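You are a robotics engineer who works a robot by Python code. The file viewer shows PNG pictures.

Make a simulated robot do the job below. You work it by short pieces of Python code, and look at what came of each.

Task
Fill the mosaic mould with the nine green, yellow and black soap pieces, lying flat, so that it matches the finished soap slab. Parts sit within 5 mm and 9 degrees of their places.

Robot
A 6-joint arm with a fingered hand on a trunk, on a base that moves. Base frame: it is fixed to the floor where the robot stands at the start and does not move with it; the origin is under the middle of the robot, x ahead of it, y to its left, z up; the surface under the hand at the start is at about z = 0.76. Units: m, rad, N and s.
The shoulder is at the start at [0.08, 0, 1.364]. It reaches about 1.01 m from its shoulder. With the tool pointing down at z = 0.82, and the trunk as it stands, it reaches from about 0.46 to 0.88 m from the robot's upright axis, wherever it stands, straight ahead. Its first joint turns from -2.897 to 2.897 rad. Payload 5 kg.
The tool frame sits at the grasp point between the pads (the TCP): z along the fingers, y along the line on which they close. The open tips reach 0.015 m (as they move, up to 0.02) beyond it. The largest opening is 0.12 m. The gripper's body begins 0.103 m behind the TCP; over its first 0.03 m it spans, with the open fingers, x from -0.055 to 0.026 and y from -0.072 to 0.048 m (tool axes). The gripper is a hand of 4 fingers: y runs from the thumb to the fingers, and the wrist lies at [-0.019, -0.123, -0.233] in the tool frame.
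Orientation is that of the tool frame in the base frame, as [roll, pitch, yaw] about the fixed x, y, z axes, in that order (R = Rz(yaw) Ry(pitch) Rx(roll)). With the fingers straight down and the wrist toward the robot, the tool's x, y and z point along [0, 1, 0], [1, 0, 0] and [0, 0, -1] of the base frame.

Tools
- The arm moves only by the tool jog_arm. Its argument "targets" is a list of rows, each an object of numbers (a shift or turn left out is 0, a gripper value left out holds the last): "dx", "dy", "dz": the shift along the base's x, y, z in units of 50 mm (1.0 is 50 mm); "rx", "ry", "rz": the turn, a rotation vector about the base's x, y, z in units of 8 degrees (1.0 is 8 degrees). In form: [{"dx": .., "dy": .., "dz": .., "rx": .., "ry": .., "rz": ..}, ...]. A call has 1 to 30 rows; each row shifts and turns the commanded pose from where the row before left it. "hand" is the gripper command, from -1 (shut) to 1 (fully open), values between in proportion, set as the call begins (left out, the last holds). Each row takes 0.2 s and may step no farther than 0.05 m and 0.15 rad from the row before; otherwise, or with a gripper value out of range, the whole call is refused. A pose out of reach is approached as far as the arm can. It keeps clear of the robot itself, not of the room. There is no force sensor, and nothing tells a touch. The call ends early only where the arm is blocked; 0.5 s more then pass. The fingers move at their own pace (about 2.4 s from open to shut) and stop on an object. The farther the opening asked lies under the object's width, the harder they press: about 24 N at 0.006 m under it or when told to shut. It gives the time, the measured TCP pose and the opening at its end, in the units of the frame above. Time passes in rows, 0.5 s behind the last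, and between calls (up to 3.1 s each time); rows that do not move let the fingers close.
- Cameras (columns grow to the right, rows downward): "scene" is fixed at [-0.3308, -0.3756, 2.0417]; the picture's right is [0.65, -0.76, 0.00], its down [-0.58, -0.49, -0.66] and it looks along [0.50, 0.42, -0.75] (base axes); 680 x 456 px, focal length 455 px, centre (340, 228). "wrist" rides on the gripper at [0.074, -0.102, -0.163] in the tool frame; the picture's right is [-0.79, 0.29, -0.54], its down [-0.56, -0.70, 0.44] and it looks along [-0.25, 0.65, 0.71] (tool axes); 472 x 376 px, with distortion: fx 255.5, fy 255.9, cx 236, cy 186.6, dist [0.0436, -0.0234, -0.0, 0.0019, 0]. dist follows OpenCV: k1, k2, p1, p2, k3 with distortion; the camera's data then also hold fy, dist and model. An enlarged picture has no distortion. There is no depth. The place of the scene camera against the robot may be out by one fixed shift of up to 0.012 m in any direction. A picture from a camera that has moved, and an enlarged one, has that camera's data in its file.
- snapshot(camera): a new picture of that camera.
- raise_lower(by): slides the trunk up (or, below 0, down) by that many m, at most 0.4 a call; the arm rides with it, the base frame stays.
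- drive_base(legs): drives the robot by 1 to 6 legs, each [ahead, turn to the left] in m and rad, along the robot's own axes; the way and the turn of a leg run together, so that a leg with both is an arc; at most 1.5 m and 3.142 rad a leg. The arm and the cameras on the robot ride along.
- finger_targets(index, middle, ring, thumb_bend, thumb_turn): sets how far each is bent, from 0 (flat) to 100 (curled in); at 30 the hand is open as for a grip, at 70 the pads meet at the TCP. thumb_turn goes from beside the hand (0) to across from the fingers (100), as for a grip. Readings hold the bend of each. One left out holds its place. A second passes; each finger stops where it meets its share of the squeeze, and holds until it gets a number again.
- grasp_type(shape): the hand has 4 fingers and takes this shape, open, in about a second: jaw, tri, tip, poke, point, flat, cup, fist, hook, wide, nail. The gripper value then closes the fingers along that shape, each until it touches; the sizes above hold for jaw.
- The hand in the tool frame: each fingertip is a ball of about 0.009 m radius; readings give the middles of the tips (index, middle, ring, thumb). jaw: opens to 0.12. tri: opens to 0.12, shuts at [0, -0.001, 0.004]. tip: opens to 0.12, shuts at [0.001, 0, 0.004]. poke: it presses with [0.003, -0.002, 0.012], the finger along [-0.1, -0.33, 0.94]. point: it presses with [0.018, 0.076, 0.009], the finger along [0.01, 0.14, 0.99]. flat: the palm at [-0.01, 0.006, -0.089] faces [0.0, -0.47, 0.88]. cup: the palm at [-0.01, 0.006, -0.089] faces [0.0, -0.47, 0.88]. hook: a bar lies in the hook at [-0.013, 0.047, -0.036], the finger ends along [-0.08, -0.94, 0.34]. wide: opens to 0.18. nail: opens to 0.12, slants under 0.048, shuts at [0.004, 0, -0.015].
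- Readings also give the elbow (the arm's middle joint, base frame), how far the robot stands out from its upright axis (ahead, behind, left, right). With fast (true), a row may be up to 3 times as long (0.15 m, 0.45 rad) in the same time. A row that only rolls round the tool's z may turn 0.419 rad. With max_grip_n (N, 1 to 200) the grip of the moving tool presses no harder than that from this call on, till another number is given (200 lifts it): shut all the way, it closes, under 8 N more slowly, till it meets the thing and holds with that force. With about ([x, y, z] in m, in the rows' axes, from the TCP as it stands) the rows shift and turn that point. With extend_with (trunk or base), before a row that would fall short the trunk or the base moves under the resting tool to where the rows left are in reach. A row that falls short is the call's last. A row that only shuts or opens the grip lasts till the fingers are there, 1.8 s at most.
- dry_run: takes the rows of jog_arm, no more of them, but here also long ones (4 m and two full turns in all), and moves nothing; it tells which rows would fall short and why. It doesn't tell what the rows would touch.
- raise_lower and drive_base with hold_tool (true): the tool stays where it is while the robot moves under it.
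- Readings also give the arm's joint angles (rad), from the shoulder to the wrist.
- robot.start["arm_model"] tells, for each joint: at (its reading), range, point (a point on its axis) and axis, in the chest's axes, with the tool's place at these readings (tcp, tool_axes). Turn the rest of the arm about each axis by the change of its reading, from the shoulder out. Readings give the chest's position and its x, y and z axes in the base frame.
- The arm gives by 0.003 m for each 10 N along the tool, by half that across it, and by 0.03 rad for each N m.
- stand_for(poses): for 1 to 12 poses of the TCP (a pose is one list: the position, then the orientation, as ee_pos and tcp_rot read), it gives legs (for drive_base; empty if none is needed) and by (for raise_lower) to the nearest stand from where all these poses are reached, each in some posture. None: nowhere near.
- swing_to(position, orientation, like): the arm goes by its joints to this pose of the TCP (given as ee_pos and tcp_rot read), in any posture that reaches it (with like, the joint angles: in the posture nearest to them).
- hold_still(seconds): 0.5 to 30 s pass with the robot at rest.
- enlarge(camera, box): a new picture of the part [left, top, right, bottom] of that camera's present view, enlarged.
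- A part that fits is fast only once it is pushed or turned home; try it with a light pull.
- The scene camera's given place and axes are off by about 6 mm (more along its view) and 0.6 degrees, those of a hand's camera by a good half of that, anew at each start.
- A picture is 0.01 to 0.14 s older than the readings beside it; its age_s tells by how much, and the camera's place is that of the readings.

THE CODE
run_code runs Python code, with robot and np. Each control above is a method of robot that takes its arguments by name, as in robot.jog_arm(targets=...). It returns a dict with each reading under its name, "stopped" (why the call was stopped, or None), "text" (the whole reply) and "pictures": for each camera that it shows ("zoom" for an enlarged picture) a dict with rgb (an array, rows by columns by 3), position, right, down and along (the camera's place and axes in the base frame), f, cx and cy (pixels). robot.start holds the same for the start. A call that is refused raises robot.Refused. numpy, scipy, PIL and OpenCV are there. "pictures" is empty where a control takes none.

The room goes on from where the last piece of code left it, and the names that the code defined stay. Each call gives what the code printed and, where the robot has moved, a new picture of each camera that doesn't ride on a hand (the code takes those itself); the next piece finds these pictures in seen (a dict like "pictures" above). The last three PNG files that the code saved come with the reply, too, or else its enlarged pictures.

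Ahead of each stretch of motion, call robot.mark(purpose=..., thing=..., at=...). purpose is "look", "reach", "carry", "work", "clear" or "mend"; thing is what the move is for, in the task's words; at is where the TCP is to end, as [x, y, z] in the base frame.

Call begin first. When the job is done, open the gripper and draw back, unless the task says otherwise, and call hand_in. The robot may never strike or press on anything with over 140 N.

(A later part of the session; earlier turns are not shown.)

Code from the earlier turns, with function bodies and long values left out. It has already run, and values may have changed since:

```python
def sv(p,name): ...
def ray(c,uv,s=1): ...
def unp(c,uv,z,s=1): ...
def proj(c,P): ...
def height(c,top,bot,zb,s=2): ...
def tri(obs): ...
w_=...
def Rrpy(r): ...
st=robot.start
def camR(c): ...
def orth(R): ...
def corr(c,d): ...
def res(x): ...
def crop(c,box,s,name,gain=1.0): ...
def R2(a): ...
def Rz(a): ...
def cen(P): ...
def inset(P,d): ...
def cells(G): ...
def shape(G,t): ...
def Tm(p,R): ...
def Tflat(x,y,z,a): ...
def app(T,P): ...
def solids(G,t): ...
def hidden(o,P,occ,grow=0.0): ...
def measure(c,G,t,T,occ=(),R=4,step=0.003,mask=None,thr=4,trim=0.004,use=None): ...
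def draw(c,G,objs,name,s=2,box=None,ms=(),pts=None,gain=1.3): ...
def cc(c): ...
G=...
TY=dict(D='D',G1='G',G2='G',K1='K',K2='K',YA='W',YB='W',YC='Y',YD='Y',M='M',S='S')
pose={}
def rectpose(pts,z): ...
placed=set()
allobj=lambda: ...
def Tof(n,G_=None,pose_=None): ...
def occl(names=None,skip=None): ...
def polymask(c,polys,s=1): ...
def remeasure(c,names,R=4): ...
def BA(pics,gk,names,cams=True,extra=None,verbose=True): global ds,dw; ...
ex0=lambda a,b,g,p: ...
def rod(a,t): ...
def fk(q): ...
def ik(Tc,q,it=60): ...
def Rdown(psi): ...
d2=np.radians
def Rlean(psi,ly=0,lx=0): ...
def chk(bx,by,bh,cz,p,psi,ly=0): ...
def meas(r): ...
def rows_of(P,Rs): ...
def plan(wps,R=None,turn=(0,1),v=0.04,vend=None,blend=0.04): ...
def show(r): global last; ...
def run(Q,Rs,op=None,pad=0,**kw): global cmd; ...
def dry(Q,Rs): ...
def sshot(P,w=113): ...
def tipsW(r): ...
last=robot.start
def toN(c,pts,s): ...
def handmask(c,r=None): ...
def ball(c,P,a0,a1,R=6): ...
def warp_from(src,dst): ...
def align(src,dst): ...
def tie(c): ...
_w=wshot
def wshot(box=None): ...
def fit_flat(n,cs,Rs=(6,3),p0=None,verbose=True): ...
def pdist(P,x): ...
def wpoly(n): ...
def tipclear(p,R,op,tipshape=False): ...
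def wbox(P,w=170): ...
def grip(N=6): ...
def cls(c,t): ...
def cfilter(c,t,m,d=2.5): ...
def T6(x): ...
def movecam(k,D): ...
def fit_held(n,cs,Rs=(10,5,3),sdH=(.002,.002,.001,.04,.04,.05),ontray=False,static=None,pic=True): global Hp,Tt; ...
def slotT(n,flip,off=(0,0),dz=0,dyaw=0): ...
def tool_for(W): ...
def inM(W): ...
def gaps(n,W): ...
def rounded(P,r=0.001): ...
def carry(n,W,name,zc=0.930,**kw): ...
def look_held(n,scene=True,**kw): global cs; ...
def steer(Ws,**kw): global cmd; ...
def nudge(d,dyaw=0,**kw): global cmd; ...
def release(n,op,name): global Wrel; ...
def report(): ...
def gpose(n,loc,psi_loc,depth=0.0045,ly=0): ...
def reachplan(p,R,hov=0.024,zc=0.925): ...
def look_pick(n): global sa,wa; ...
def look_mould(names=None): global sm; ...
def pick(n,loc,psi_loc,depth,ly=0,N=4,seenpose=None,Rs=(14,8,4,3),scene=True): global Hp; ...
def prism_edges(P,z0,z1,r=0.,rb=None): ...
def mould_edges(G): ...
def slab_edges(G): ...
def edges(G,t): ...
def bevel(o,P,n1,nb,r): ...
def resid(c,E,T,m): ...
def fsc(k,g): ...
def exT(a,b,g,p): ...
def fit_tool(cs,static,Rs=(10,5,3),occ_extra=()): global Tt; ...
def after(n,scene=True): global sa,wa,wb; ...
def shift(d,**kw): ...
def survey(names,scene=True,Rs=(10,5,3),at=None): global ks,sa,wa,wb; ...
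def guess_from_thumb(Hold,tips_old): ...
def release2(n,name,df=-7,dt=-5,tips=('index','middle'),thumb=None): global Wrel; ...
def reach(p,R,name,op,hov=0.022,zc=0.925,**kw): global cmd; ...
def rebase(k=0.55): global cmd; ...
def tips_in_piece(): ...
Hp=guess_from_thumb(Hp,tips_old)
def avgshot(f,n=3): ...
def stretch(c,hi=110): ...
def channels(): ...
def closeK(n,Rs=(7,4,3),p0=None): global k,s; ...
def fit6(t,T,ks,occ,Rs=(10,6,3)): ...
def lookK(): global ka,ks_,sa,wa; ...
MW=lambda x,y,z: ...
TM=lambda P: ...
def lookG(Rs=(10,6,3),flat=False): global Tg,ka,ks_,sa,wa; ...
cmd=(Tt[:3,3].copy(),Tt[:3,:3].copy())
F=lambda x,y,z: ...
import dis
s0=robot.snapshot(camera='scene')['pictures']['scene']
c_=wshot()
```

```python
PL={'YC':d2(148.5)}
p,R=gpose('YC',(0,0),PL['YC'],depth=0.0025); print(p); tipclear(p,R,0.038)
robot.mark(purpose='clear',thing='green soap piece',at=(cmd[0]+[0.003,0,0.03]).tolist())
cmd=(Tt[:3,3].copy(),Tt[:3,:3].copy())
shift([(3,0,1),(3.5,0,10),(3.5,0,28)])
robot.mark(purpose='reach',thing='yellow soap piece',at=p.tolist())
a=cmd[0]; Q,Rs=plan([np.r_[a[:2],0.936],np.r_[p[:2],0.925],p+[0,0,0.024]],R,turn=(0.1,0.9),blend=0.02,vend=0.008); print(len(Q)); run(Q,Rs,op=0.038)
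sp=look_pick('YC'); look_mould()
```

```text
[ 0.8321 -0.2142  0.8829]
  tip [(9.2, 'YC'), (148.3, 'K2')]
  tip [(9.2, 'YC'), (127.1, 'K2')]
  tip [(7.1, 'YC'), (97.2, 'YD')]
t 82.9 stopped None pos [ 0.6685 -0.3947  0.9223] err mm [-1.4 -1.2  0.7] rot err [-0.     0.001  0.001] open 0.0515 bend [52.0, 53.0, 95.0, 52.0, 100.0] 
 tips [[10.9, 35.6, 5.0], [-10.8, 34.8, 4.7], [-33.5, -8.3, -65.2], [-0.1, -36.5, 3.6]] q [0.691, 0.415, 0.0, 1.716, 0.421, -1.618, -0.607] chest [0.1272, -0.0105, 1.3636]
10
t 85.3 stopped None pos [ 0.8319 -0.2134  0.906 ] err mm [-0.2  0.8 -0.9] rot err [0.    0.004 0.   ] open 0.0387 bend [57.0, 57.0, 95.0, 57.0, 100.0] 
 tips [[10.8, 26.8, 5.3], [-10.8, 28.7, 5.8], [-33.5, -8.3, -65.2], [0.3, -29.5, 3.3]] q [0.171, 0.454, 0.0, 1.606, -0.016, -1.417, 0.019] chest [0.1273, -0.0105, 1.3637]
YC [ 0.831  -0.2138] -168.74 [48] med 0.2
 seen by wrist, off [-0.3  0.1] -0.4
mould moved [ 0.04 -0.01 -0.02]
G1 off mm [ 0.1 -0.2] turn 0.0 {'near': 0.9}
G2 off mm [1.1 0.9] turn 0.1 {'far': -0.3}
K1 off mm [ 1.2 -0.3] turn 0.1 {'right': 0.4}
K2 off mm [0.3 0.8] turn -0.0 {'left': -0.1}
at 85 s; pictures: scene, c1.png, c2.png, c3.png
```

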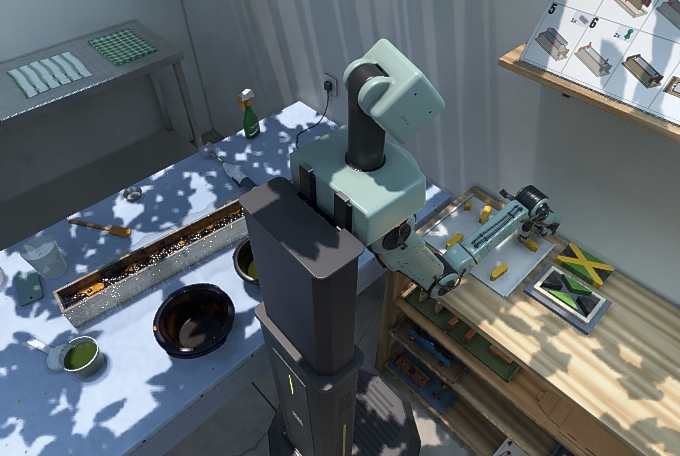

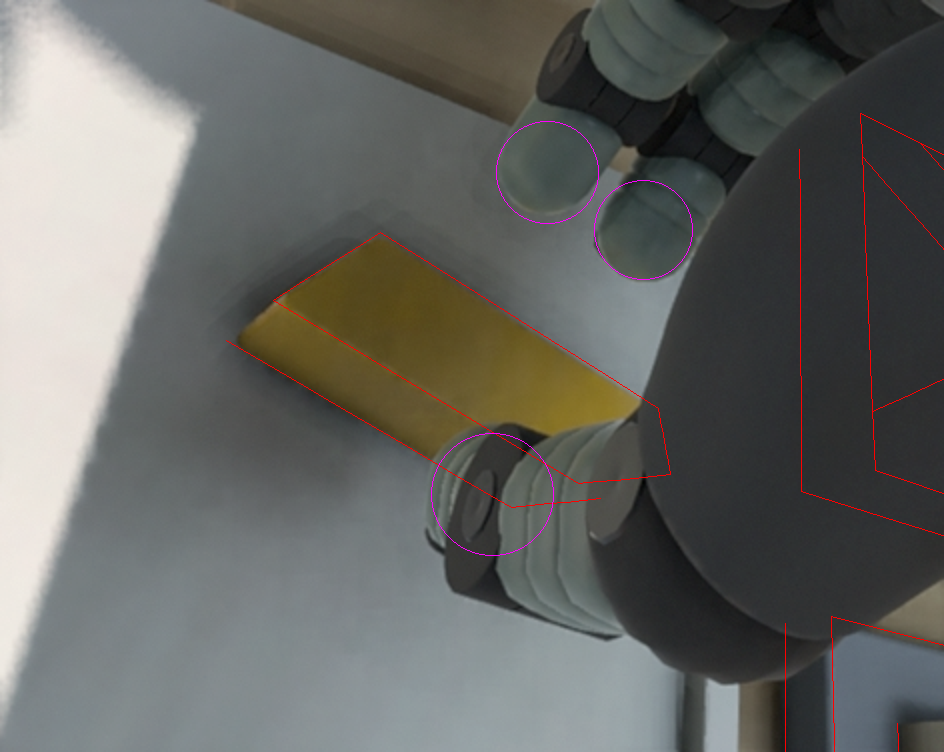

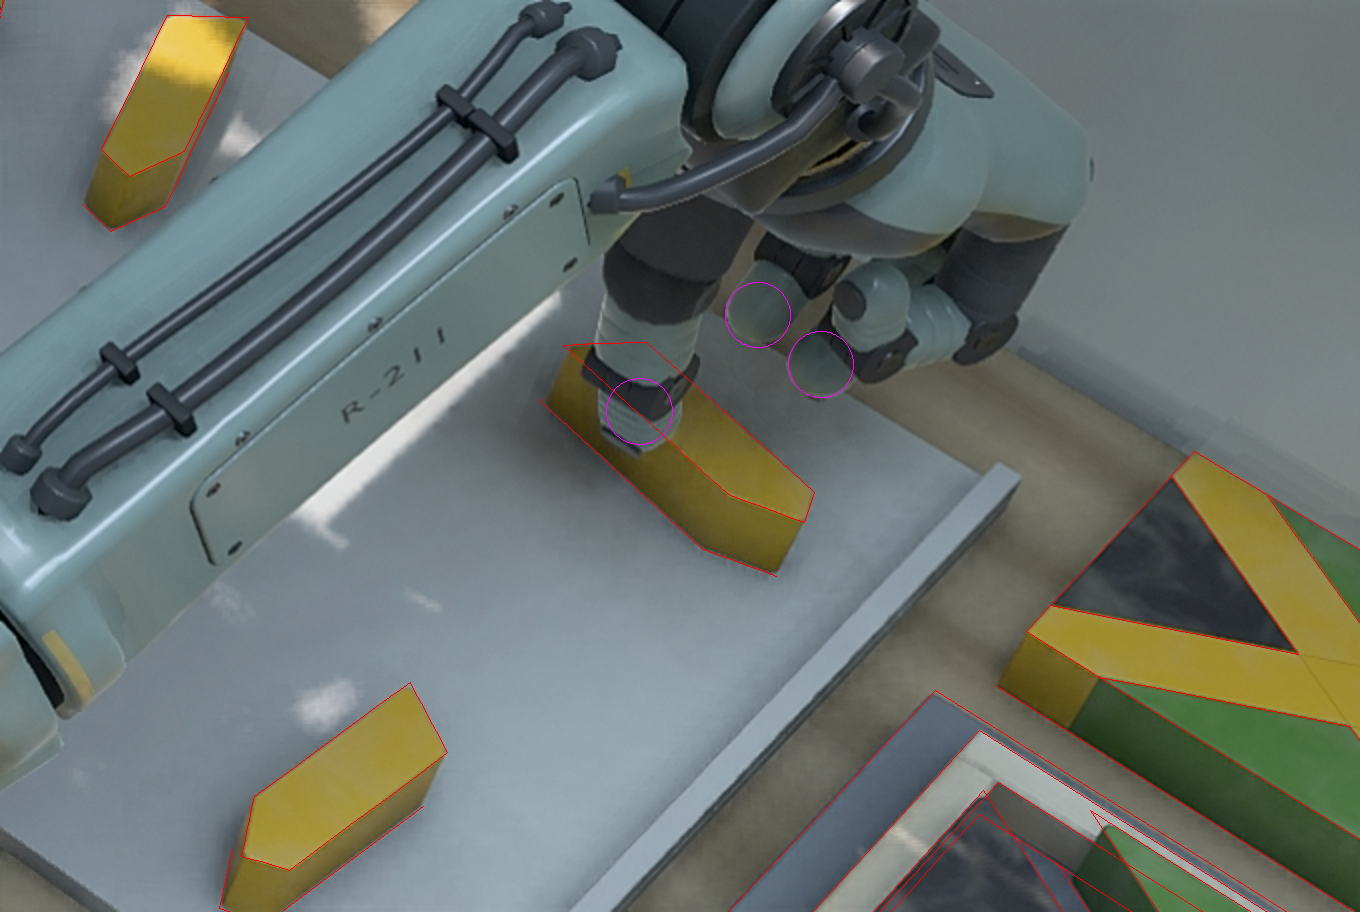

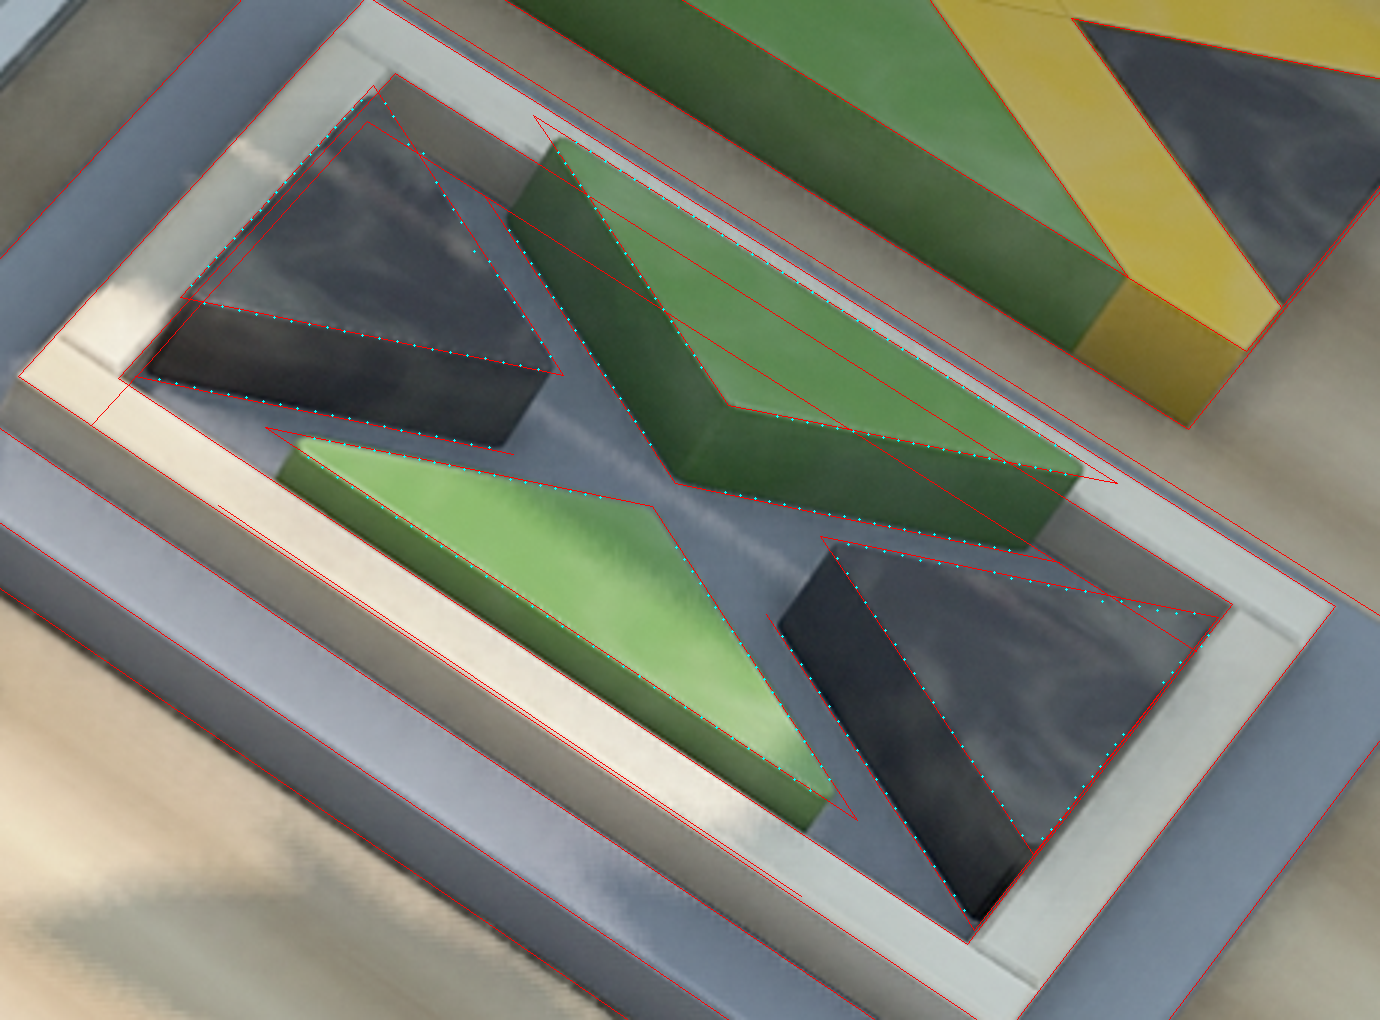

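```python
print(channels())
pick('YC',(0,0),PL['YC'],depth=0.0028,N=3,seenpose=sp,Rs=(10,6,3)); tips_in_piece()
```

```text
{'far left': [2.6, 2.5], 'near left': [2.7, 2.7], 'far right': [2.5, 2.5], 'near right': [3.0, 3.0]}
t 86.3 stopped None pos [ 0.8313 -0.2151  0.8831] err mm [-0.5 -1.   0.5] rot err [-0.001  0.005 -0.001] open 0.0387 bend [57.0, 57.0, 95.0, 57.0, 100.0] 
 tips [[10.8, 26.8, 5.3], [-10.8, 28.7, 5.8], [-33.5, -8.3, -65.2], [0.3, -29.5, 3.3]] q [0.173, 0.431, 0.0, 1.569, -0.019, -1.358, 0.026] chest [0.1273, -0.0105, 1.3636]
t 87.8 stopped None pos [ 0.8302 -0.2151  0.8832] err mm [-1.6 -1.   0.6] rot err [-0.002  0.003 -0.001] open 0.0155 bend [64.0, 65.0, 96.0, 63.0, 100.0] 
 tips [[12.1, 16.4, 4.8], [-11.4, 16.6, 4.9], [-33.1, -8.2, -68.1], [0.7, -21.4, 4.5]] q [0.173, 0.431, 0.0, 1.571, -0.019, -1.36, 0.026] chest [0.1271, -0.0104, 1.3637]
tool corr [-0.1  0.7 -0.5 -0.1 -0.2 -0. ] in-hand change mm [ 0.7 -0.2  0. ] deg [ 0.2 -0.6 -0.7] sd [0.37 0.32 0.61] [0.7  0.67 0.68] [(46, 0.34), (6, 1.38), (84, 0.28), (0, 0)]
 piece [ 0.8293 -0.2137  0.8583] rpy [   0.2   -0.6 -169.4]
 gaps ({'far': -67.5, 'left': -160.4}, 'low', np.float64(-9.1)) in mould frame [ 96.4 195.6  -8.7]
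tips on piece [[-21.2, 0.2, 20.8], [-9.3, 20.4, 20.6], [17.1, -9.4, 20.9]]
at 88 s; pictures: scene, c1.png, c2.png
```

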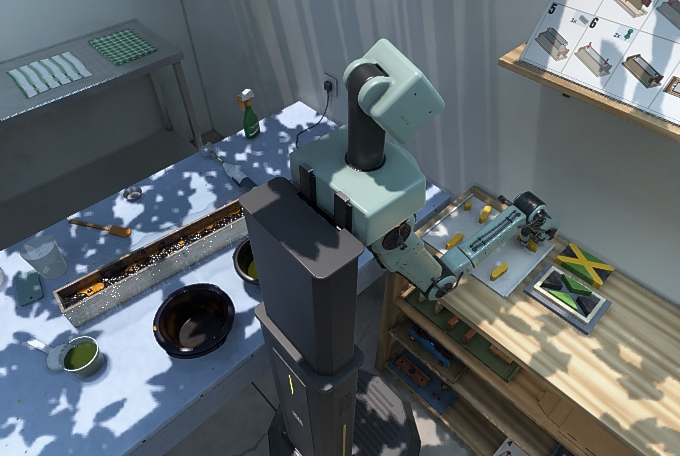

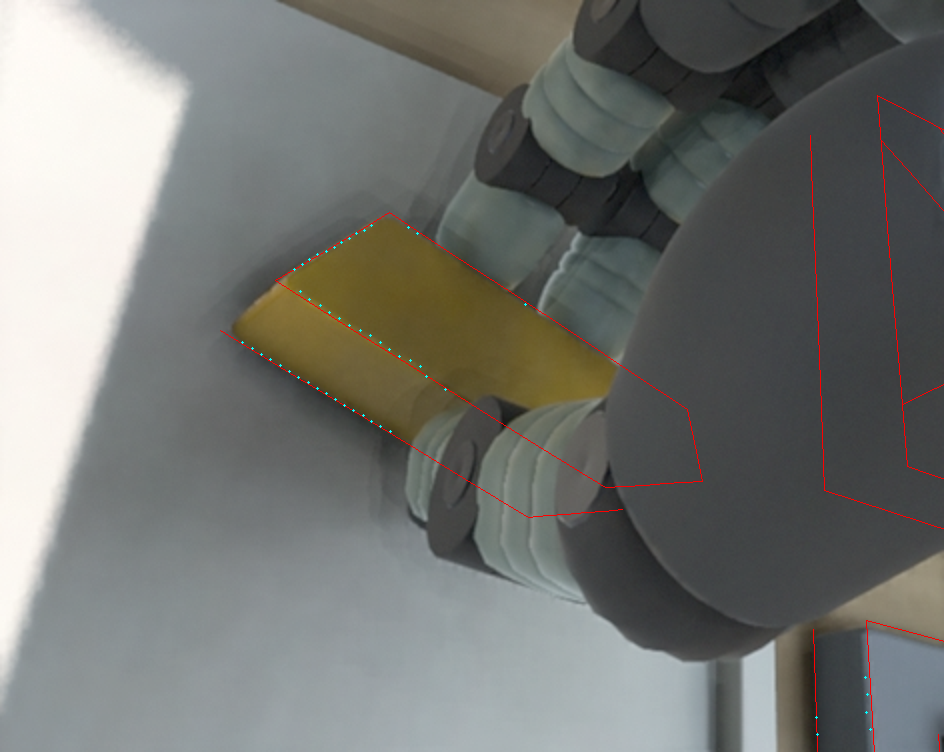

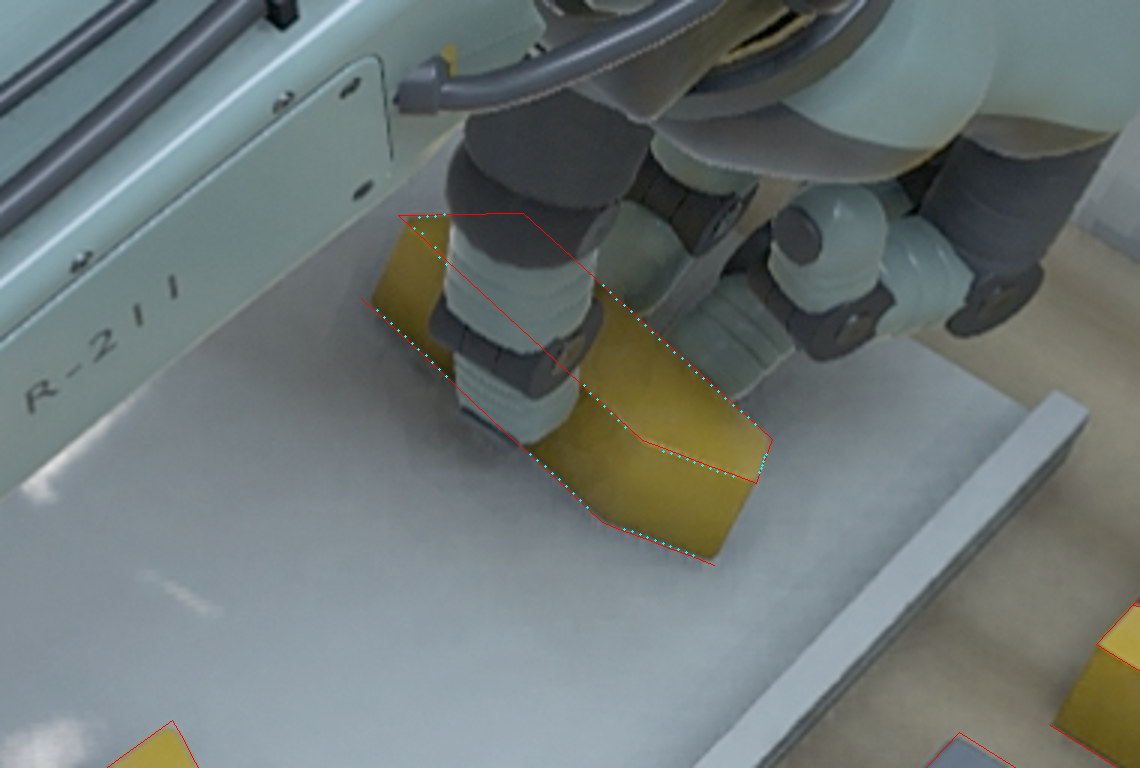

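```python
def chan(n,flip):
    "axis (outward), normal (green -> black) and the middle's offset and turn of a bar's channel, in the mould frame"
    c=cen(cells(G)[TY[n]])*(-1 if flip else 1); sx,sy=np.sign(c); g='G2' if sx>0 else 'G1'; kk='K2' if sy>0 else 'K1'
    ax=np.array([sx*(G['hx']-0.01299),sy*(G['hy']-0.0212)]); ax/=np.linalg.norm(ax); nr=np.array([-sx*abs(ax[1]),sy*abs(ax[0])]); o=[]
    for s_ in (-0.015,0.012):
        x=app(Tof('M'),np.r_[c+ax*s_,0])[:2]; o.append((pdist(wpoly(kk),x)-pdist(wpoly(g),x))/2)
    return c,ax,nr,np.mean(o),np.arctan2(o[1]-o[0],0.027)*np.sign(ax[0]*nr[1]-ax[1]*nr[0])
def barT(n,flip,back,dz,side=0):
    c,ax,nr,o,a_=chan(n,flip); x=c+nr*(o+side/1000)-ax*back/1000
    return Tof('M')@Tflat(x[0],x[1],dz/1000,(np.pi if flip else 0)+a_)
def bar_state(n,flip,W=None):
    c,ax,nr,o,a_=chan(n,flip); X=inM(Tt@Hp if W is None else W); d=X[:2,3]-c
    yaw=(np.arctan2(X[1,0],X[0,0])-(np.pi if flip else 0)-a_+np.pi)%(2*np.pi)-np.pi; up=X[:3,2]
    print(' bar: back %.1f side(+ to black) %.1f z %.1f yaw %.1f  top leans outward %.1f, to black %.1f deg'%(-d@ax*1000,(d@nr-o)*1000,X[2,3]*1000,np.degrees(yaw),np.degrees(up[:2]@ax),np.degrees(up[:2]@nr)))
print(chan('YC',True)); W=barT('YC',True,2,28); print(inM(W)[:3,3]*1000,gaps('YC',W))
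cmd=(Tt[:3,3].copy(),Tt[:3,:3].copy()); tips0=last['fingertips']
carry('YC',W,'yellow soap piece',zc=0.930,pad=1)
Hp=guess_from_thumb(Hp,tips0); look_held('YC'); bar_state('YC',True); tips_in_piece()
```

```text
(array([-0.0248, -0.0404]), array([-0.5231, -0.8523]), array([ 0.8523, -0.5231]), np.float64(0.0006969981099511193), np.float64(0.0007280211708446378))
[-23.1303 -39.0404  28.    ] ({'near': 2.4, 'right': 2.1, 'K1': 1.5, 'G1': 1.5}, 'low', np.float64(28.0))
11 rows
t 90.5 stopped None pos [ 0.686  -0.4372  0.9188] err mm [-0.9 -0.2 -1.6] rot err [ 0.001 -0.     0.002] open 0.0163 bend [65.0, 65.0, 98.0, 64.0, 100.0] 
 tips [[10.9, 16.8, 4.8], [-11.4, 16.6, 4.9], [-32.7, -6.4, -72.0], [0.7, -21.4, 4.5]] q [0.623, 0.422, 0.0, 1.693, 0.089, -1.47, -0.113] chest [0.1274, -0.0105, 1.3637]
tool corr [0.1 0.4 0.4 0.5 0.2 0.5] in-hand change mm [-0.5  0.4 -1. ] deg [-1.8  0.8 -0.9] sd [0.36 0.29 0.5 ] [1.06 0.74 0.73] [(46, 0.33), (198, 0.27), (74, 0.43), (0, 0)]
 piece [ 0.6865 -0.435   0.892 ] rpy [ -1.9   0.8 173.3]
 gaps ({'near': 2.2, 'right': 2.0, 'K1': 0.8, 'G1': 1.6}, 'low', np.float64(23.7)) in mould frame [-22.9 -39.3  25.1]
 bar: back 2.0 side(+ to black) 0.4 z 25.1 yaw -0.9  top leans outward 2.0, to black 0.3 deg
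tips on piece [[-20.5, 0.6, 21.5], [-9.2, 19.8, 22.0], [17.7, -9.6, 21.8]]
at 91 s; pictures: scene, c1.png, c2.png
```

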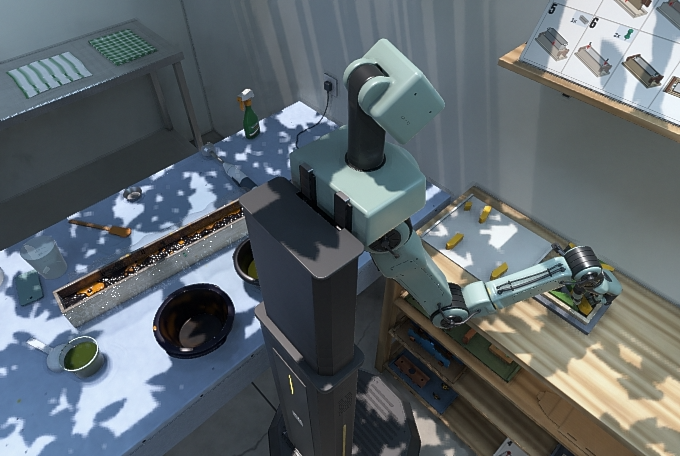

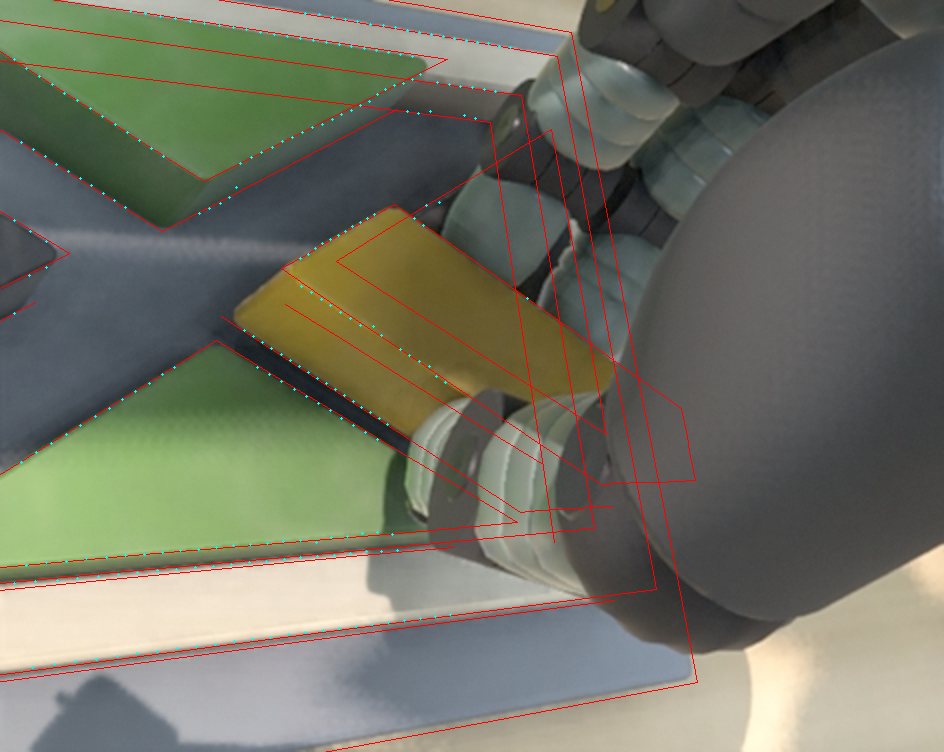

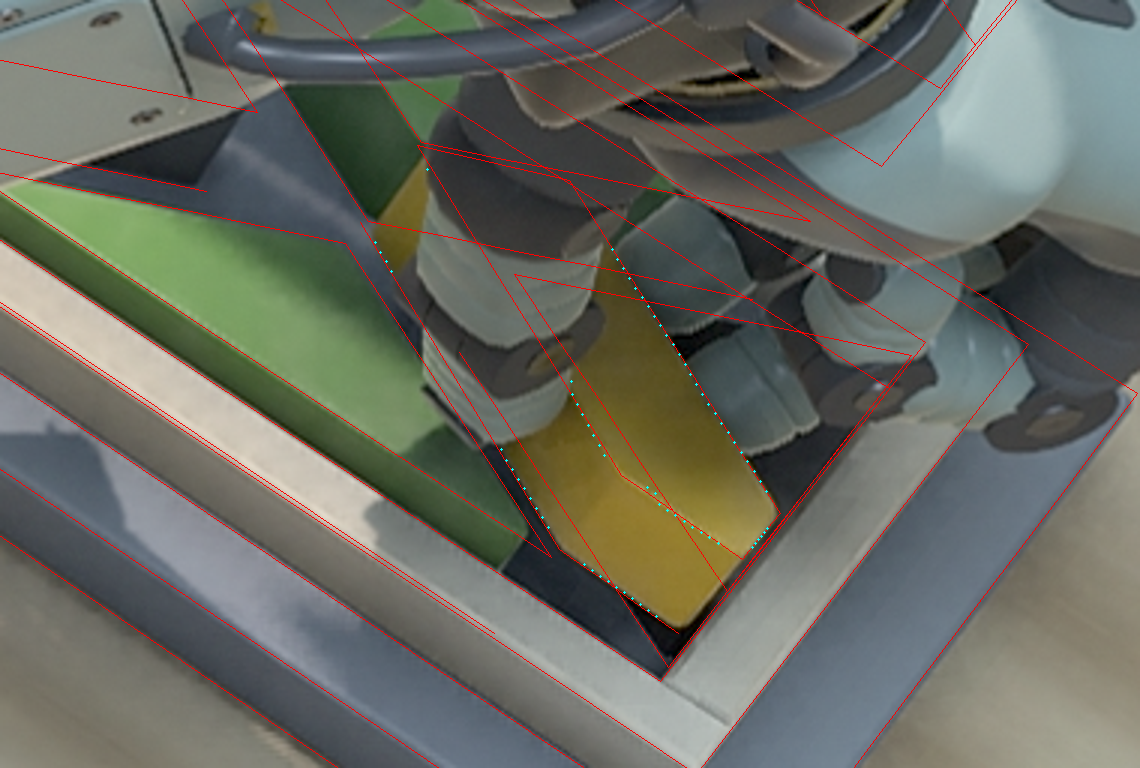

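```python
def bar_move(n,flip,steps,yaw=0.0,**kw):
    "steps: (back, side, z) in mm, one row each; the bar's tilt in the hand is kept"
    global cmd
    cmd=(Tt[:3,3].copy(),Tt[:3,:3].copy()); W0=Tt@Hp; Q=[]; Rs=[]
    for bk,sd,z in steps:
        W=barT(n,flip,bk,z,sd); da=(np.arctan2(W[1,0],W[0,0])+d2(yaw)-np.arctan2(W0[1,0],W0[0,0])+np.pi)%(2*np.pi)-np.pi; D=Rz(da)
        Q.append(W[:3,3]+D@(Tt[:3,3]-W0[:3,3])); Rs.append(D@Tt[:3,:3])
    return run(Q,Rs,**kw)
def tipsM(): return TM(app(Tt,np.array(last['fingertips'])[[0,1,3]]))
bar_move('YC',True,[(2,0,24.5),(1.8,-0.1,21),(1.5,-0.3,17.5)],pad=1)
look_held('YC'); bar_state('YC',True); tips_in_piece(); print(tipsM())
```

```text
t 91.5 stopped None pos [ 0.685  -0.4359  0.9123] err mm [-0.6  1.5  1.4] rot err [-0.001  0.001 -0.007] open 0.0163 bend [65.0, 65.0, 98.0, 64.0, 100.0] 
 tips [[10.9, 16.8, 4.8], [-11.4, 16.6, 4.9], [-32.7, -6.4, -72.0], [0.7, -21.4, 4.5]] q [0.621, 0.414, 0.0, 1.686, 0.094, -1.456, -0.12] chest [0.1272, -0.0105, 1.3637]
tool corr [1.5 0.7 0.3 0.5 0.2 0.7] in-hand change mm [-0.3  0.4 -0.7] deg [ 1.   1.  -0.3] sd [0.45 0.43 0.68] [1.48 0.73 1.02] [(27, 0.58), (190, 0.46), (59, 0.42), (0, 0)]
 piece [ 0.6871 -0.4335  0.8849] rpy [ -0.8   1.7 173.4]
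 gaps ({'near': 2.8, 'right': 3.5, 'K1': 1.3, 'G1': 1.2}, 'low', np.float64(16.8)) in mould frame [-22.4 -37.7  17.9]
 bar: back 3.5 side(+ to black) -0.1 z 17.9 yaw -0.7  top leans outward 1.6, to black -1.0 deg
tips on piece [[-20.2, 0.1, 21.8], [-9.0, 19.4, 22.2], [18.0, -9.9, 22.9]]
[[ -2.9 -38.4  40.4]
 [-14.3 -57.6  40.1]
 [-41.  -28.   40.5]]
at 92 s; pictures: scene, c1.png, c2.png
```

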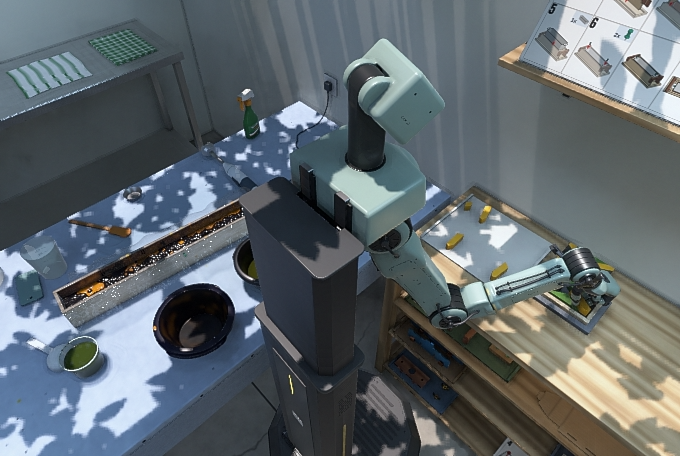

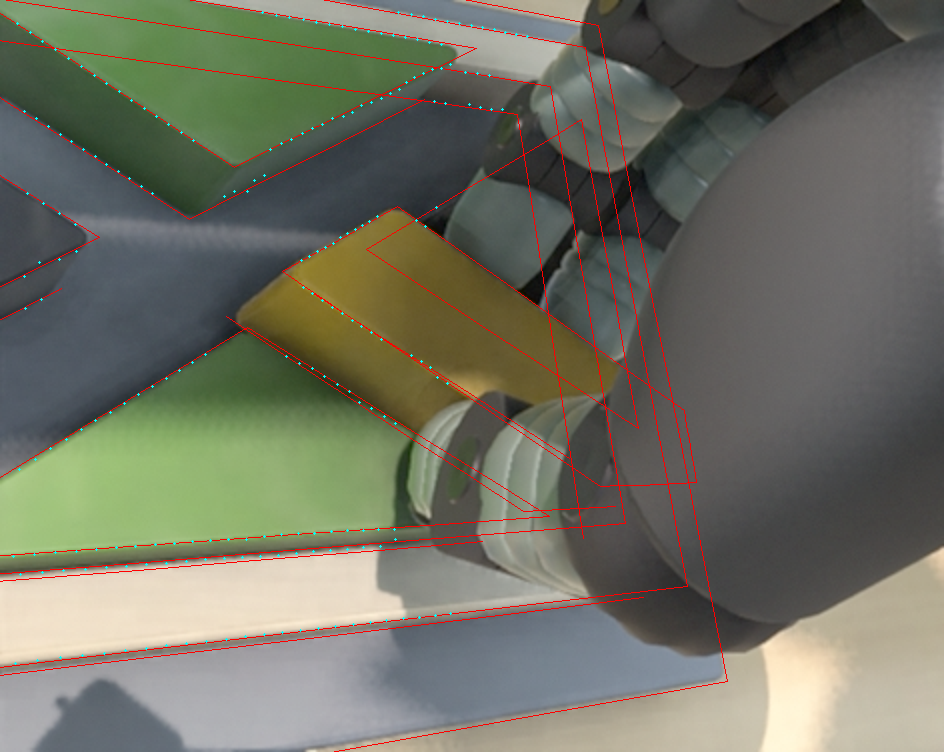

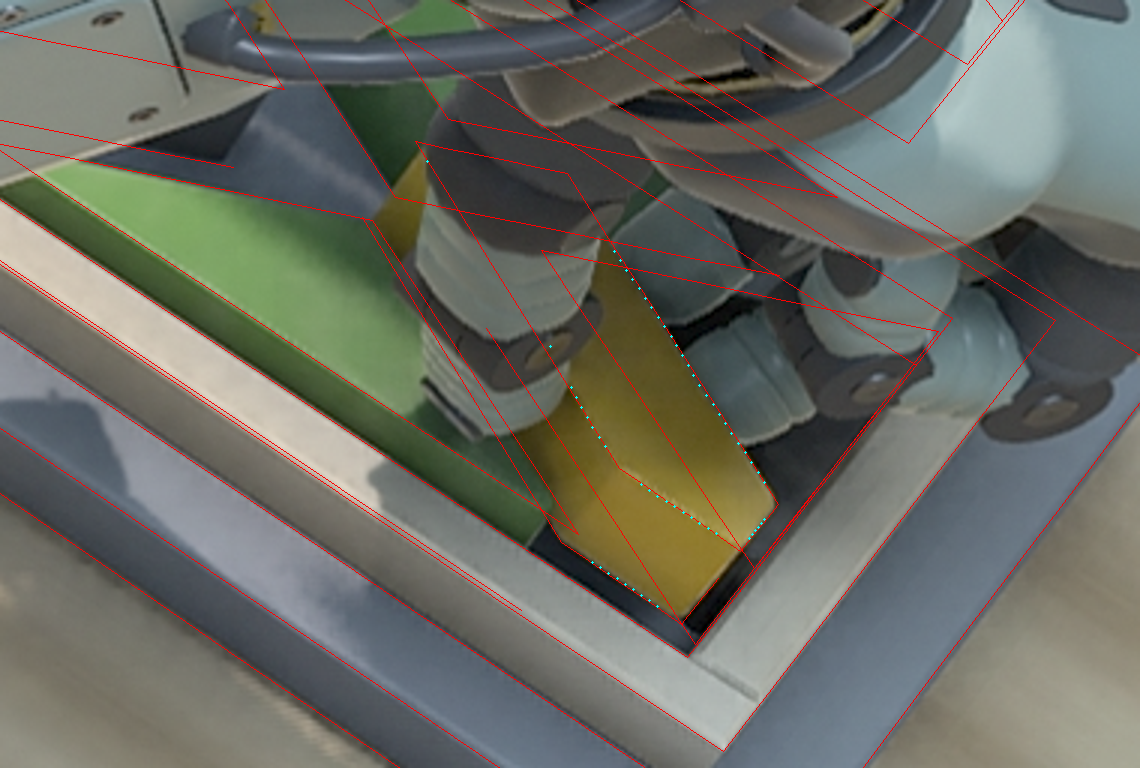

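```python
bar_move('YC',True,[(1.0,-0.2,15.8)],pad=1)
look_held('YC'); bar_state('YC',True); tips_in_piece(); print(tipsM())
```

```text
t 92.1 stopped None pos [ 0.684  -0.4373  0.9095] err mm [-0.9 -0.2 -0.4] rot err [ 0.001 -0.     0.006] open 0.0163 bend [65.0, 65.0, 98.0, 64.0, 100.0] 
 tips [[10.9, 16.8, 4.8], [-11.4, 16.6, 4.9], [-32.7, -6.4, -72.0], [0.7, -21.4, 4.5]] q [0.632, 0.412, 0.0, 1.681, 0.108, -1.452, -0.143] chest [0.1272, -0.0107, 1.3636]
tool corr [-0.   0.5 -0.2  0.5  0.2  0.8] in-hand change mm [0.  0.2 0.1] deg [ 1.5  0.3 -0.7] sd [0.34 0.41 0.57] [1.45 0.69 0.88] [(29, 0.48), (179, 0.37), (63, 0.39), (0, 0)]
 piece [ 0.685  -0.4367  0.8827] rpy [  0.6   2.  173.7]
 gaps ({'near': 1.1, 'right': 0.1, 'K1': 1.2, 'G1': 1.5}, 'low', np.float64(15.2)) in mould frame [-24.2 -41.   15.8]
 bar: back -0.3 side(+ to black) 0.1 z 15.8 yaw -0.4  top leans outward 0.5, to black -2.0 deg
tips on piece [[-20.2, -0.2, 21.7], [-9.3, 19.2, 21.6], [18.1, -9.7, 23.2]]
[[ -4.7 -40.7  38.1]
 [-15.8 -60.1  37.8]
 [-43.  -31.   38.3]]
at 92 s; pictures: scene, c1.png, c2.png
```

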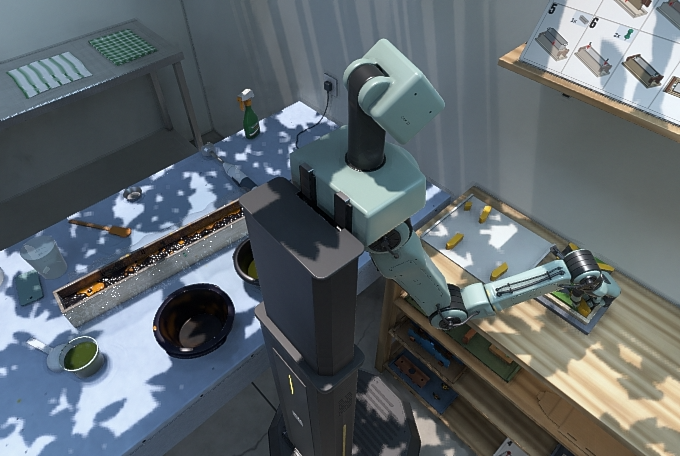

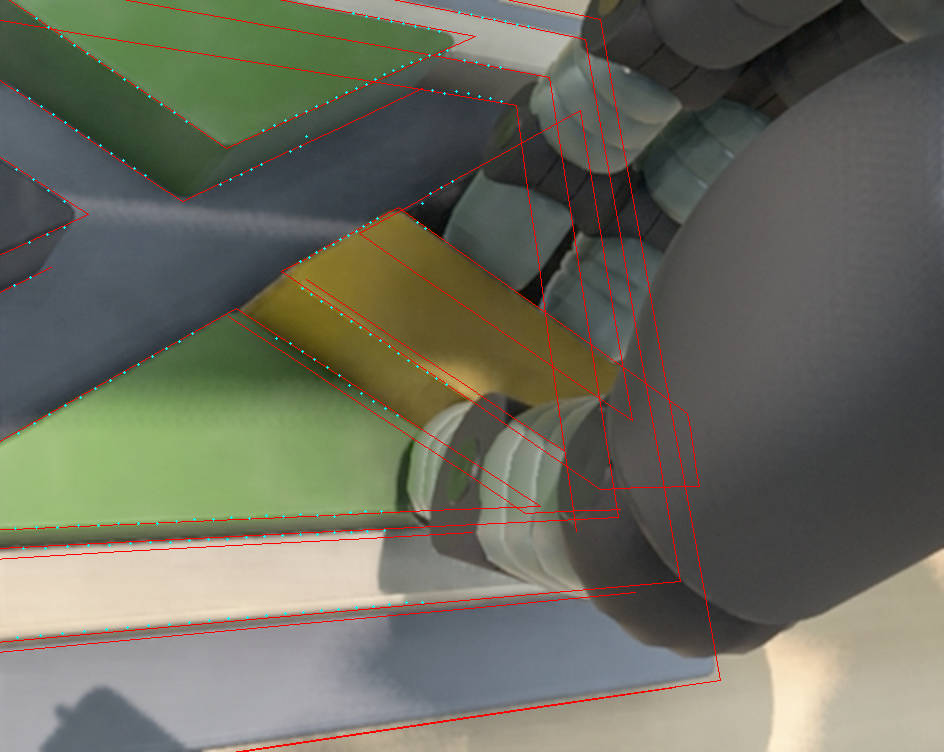

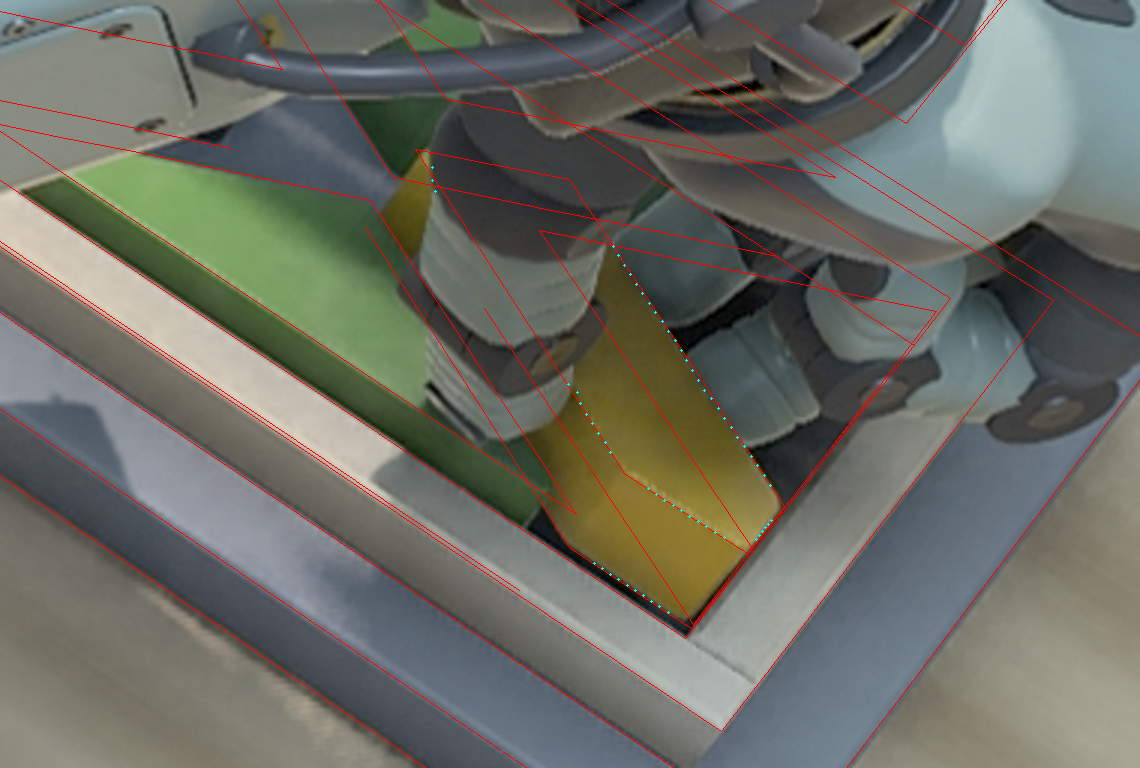

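```python
c_=avgshot(lambda:sshot(app(Tt@Hp,[0,0,0.01])),3); k_=cc(c_)
u=proj(k_,MW(-40,-72,14))[0]; bx=(int(u[0]-50),int(u[1]-55),int(u[0]+50),int(u[1]+25)); crop(c_,bx,10,'c1.png',1.5)
draw(k_,G,[('M',Tof('M')),('Y',Tt@Hp)],'c2.png',s=10,box=bx,gain=1.5)
```

```text
at 92 s; pictures: c1.png, c2.png
```

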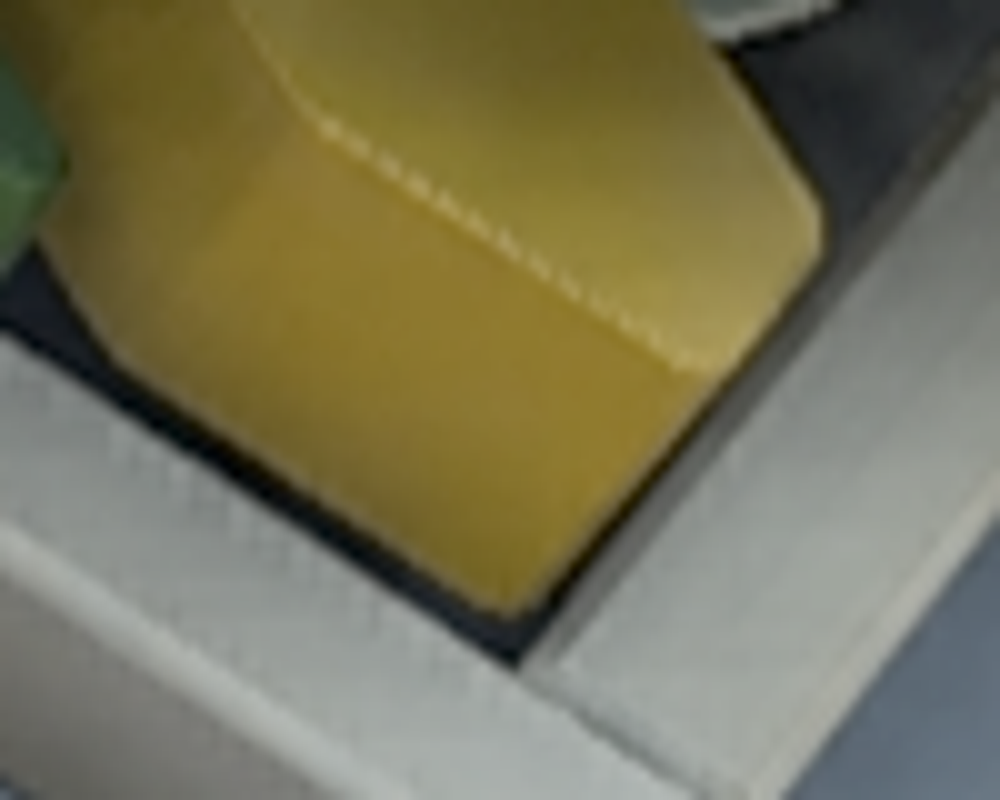

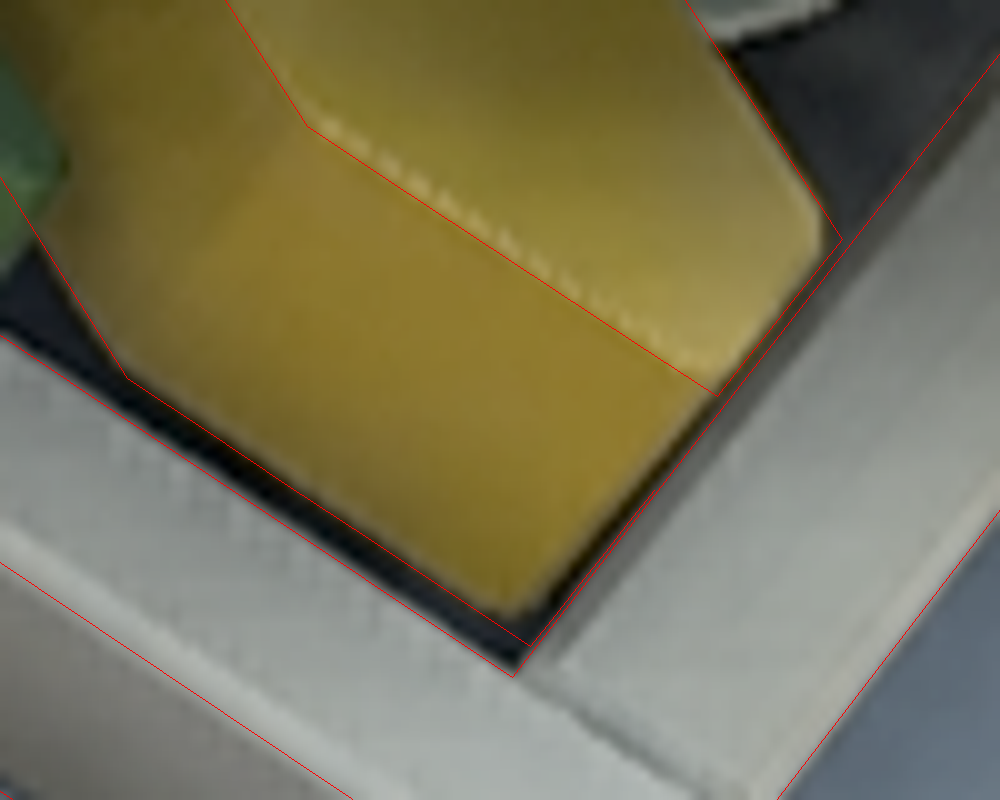

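```python
release('YC',0.030,'yellow soap piece')
c_=sshot(app(Tof('M'),[0,0,0.012])); wa=wshot(wbox(app(Tof('YC'),[0,0,0.02]),230))
draw(cc(wa),G,[(TY[n],Tof(n)) for n in placed],'c1.png',s=2,gain=1.5); draw(cc(c_),G,[(TY[n],Tof(n)) for n in placed],'c2.png',s=3,box=(120,60,580,400),gain=1.5)
```

```text
t 93.6 stopped None pos [ 0.6841 -0.4372  0.9097] err mm [-0.8 -0.1 -0.2] rot err [-0.    -0.002  0.006] open 0.0291 bend [60.0, 60.0, 95.0, 61.0, 100.0] 
 tips [[11.2, 24.2, 4.9], [-11.4, 24.1, 5.1], [-33.2, -8.6, -65.8], [0.6, -26.2, 3.7]] q [0.63, 0.414, 0.0, 1.681, 0.108, -1.452, -0.143] chest [0.1272, -0.0106, 1.3636]
at 94 s; pictures: scene, c1.png, c2.png
```

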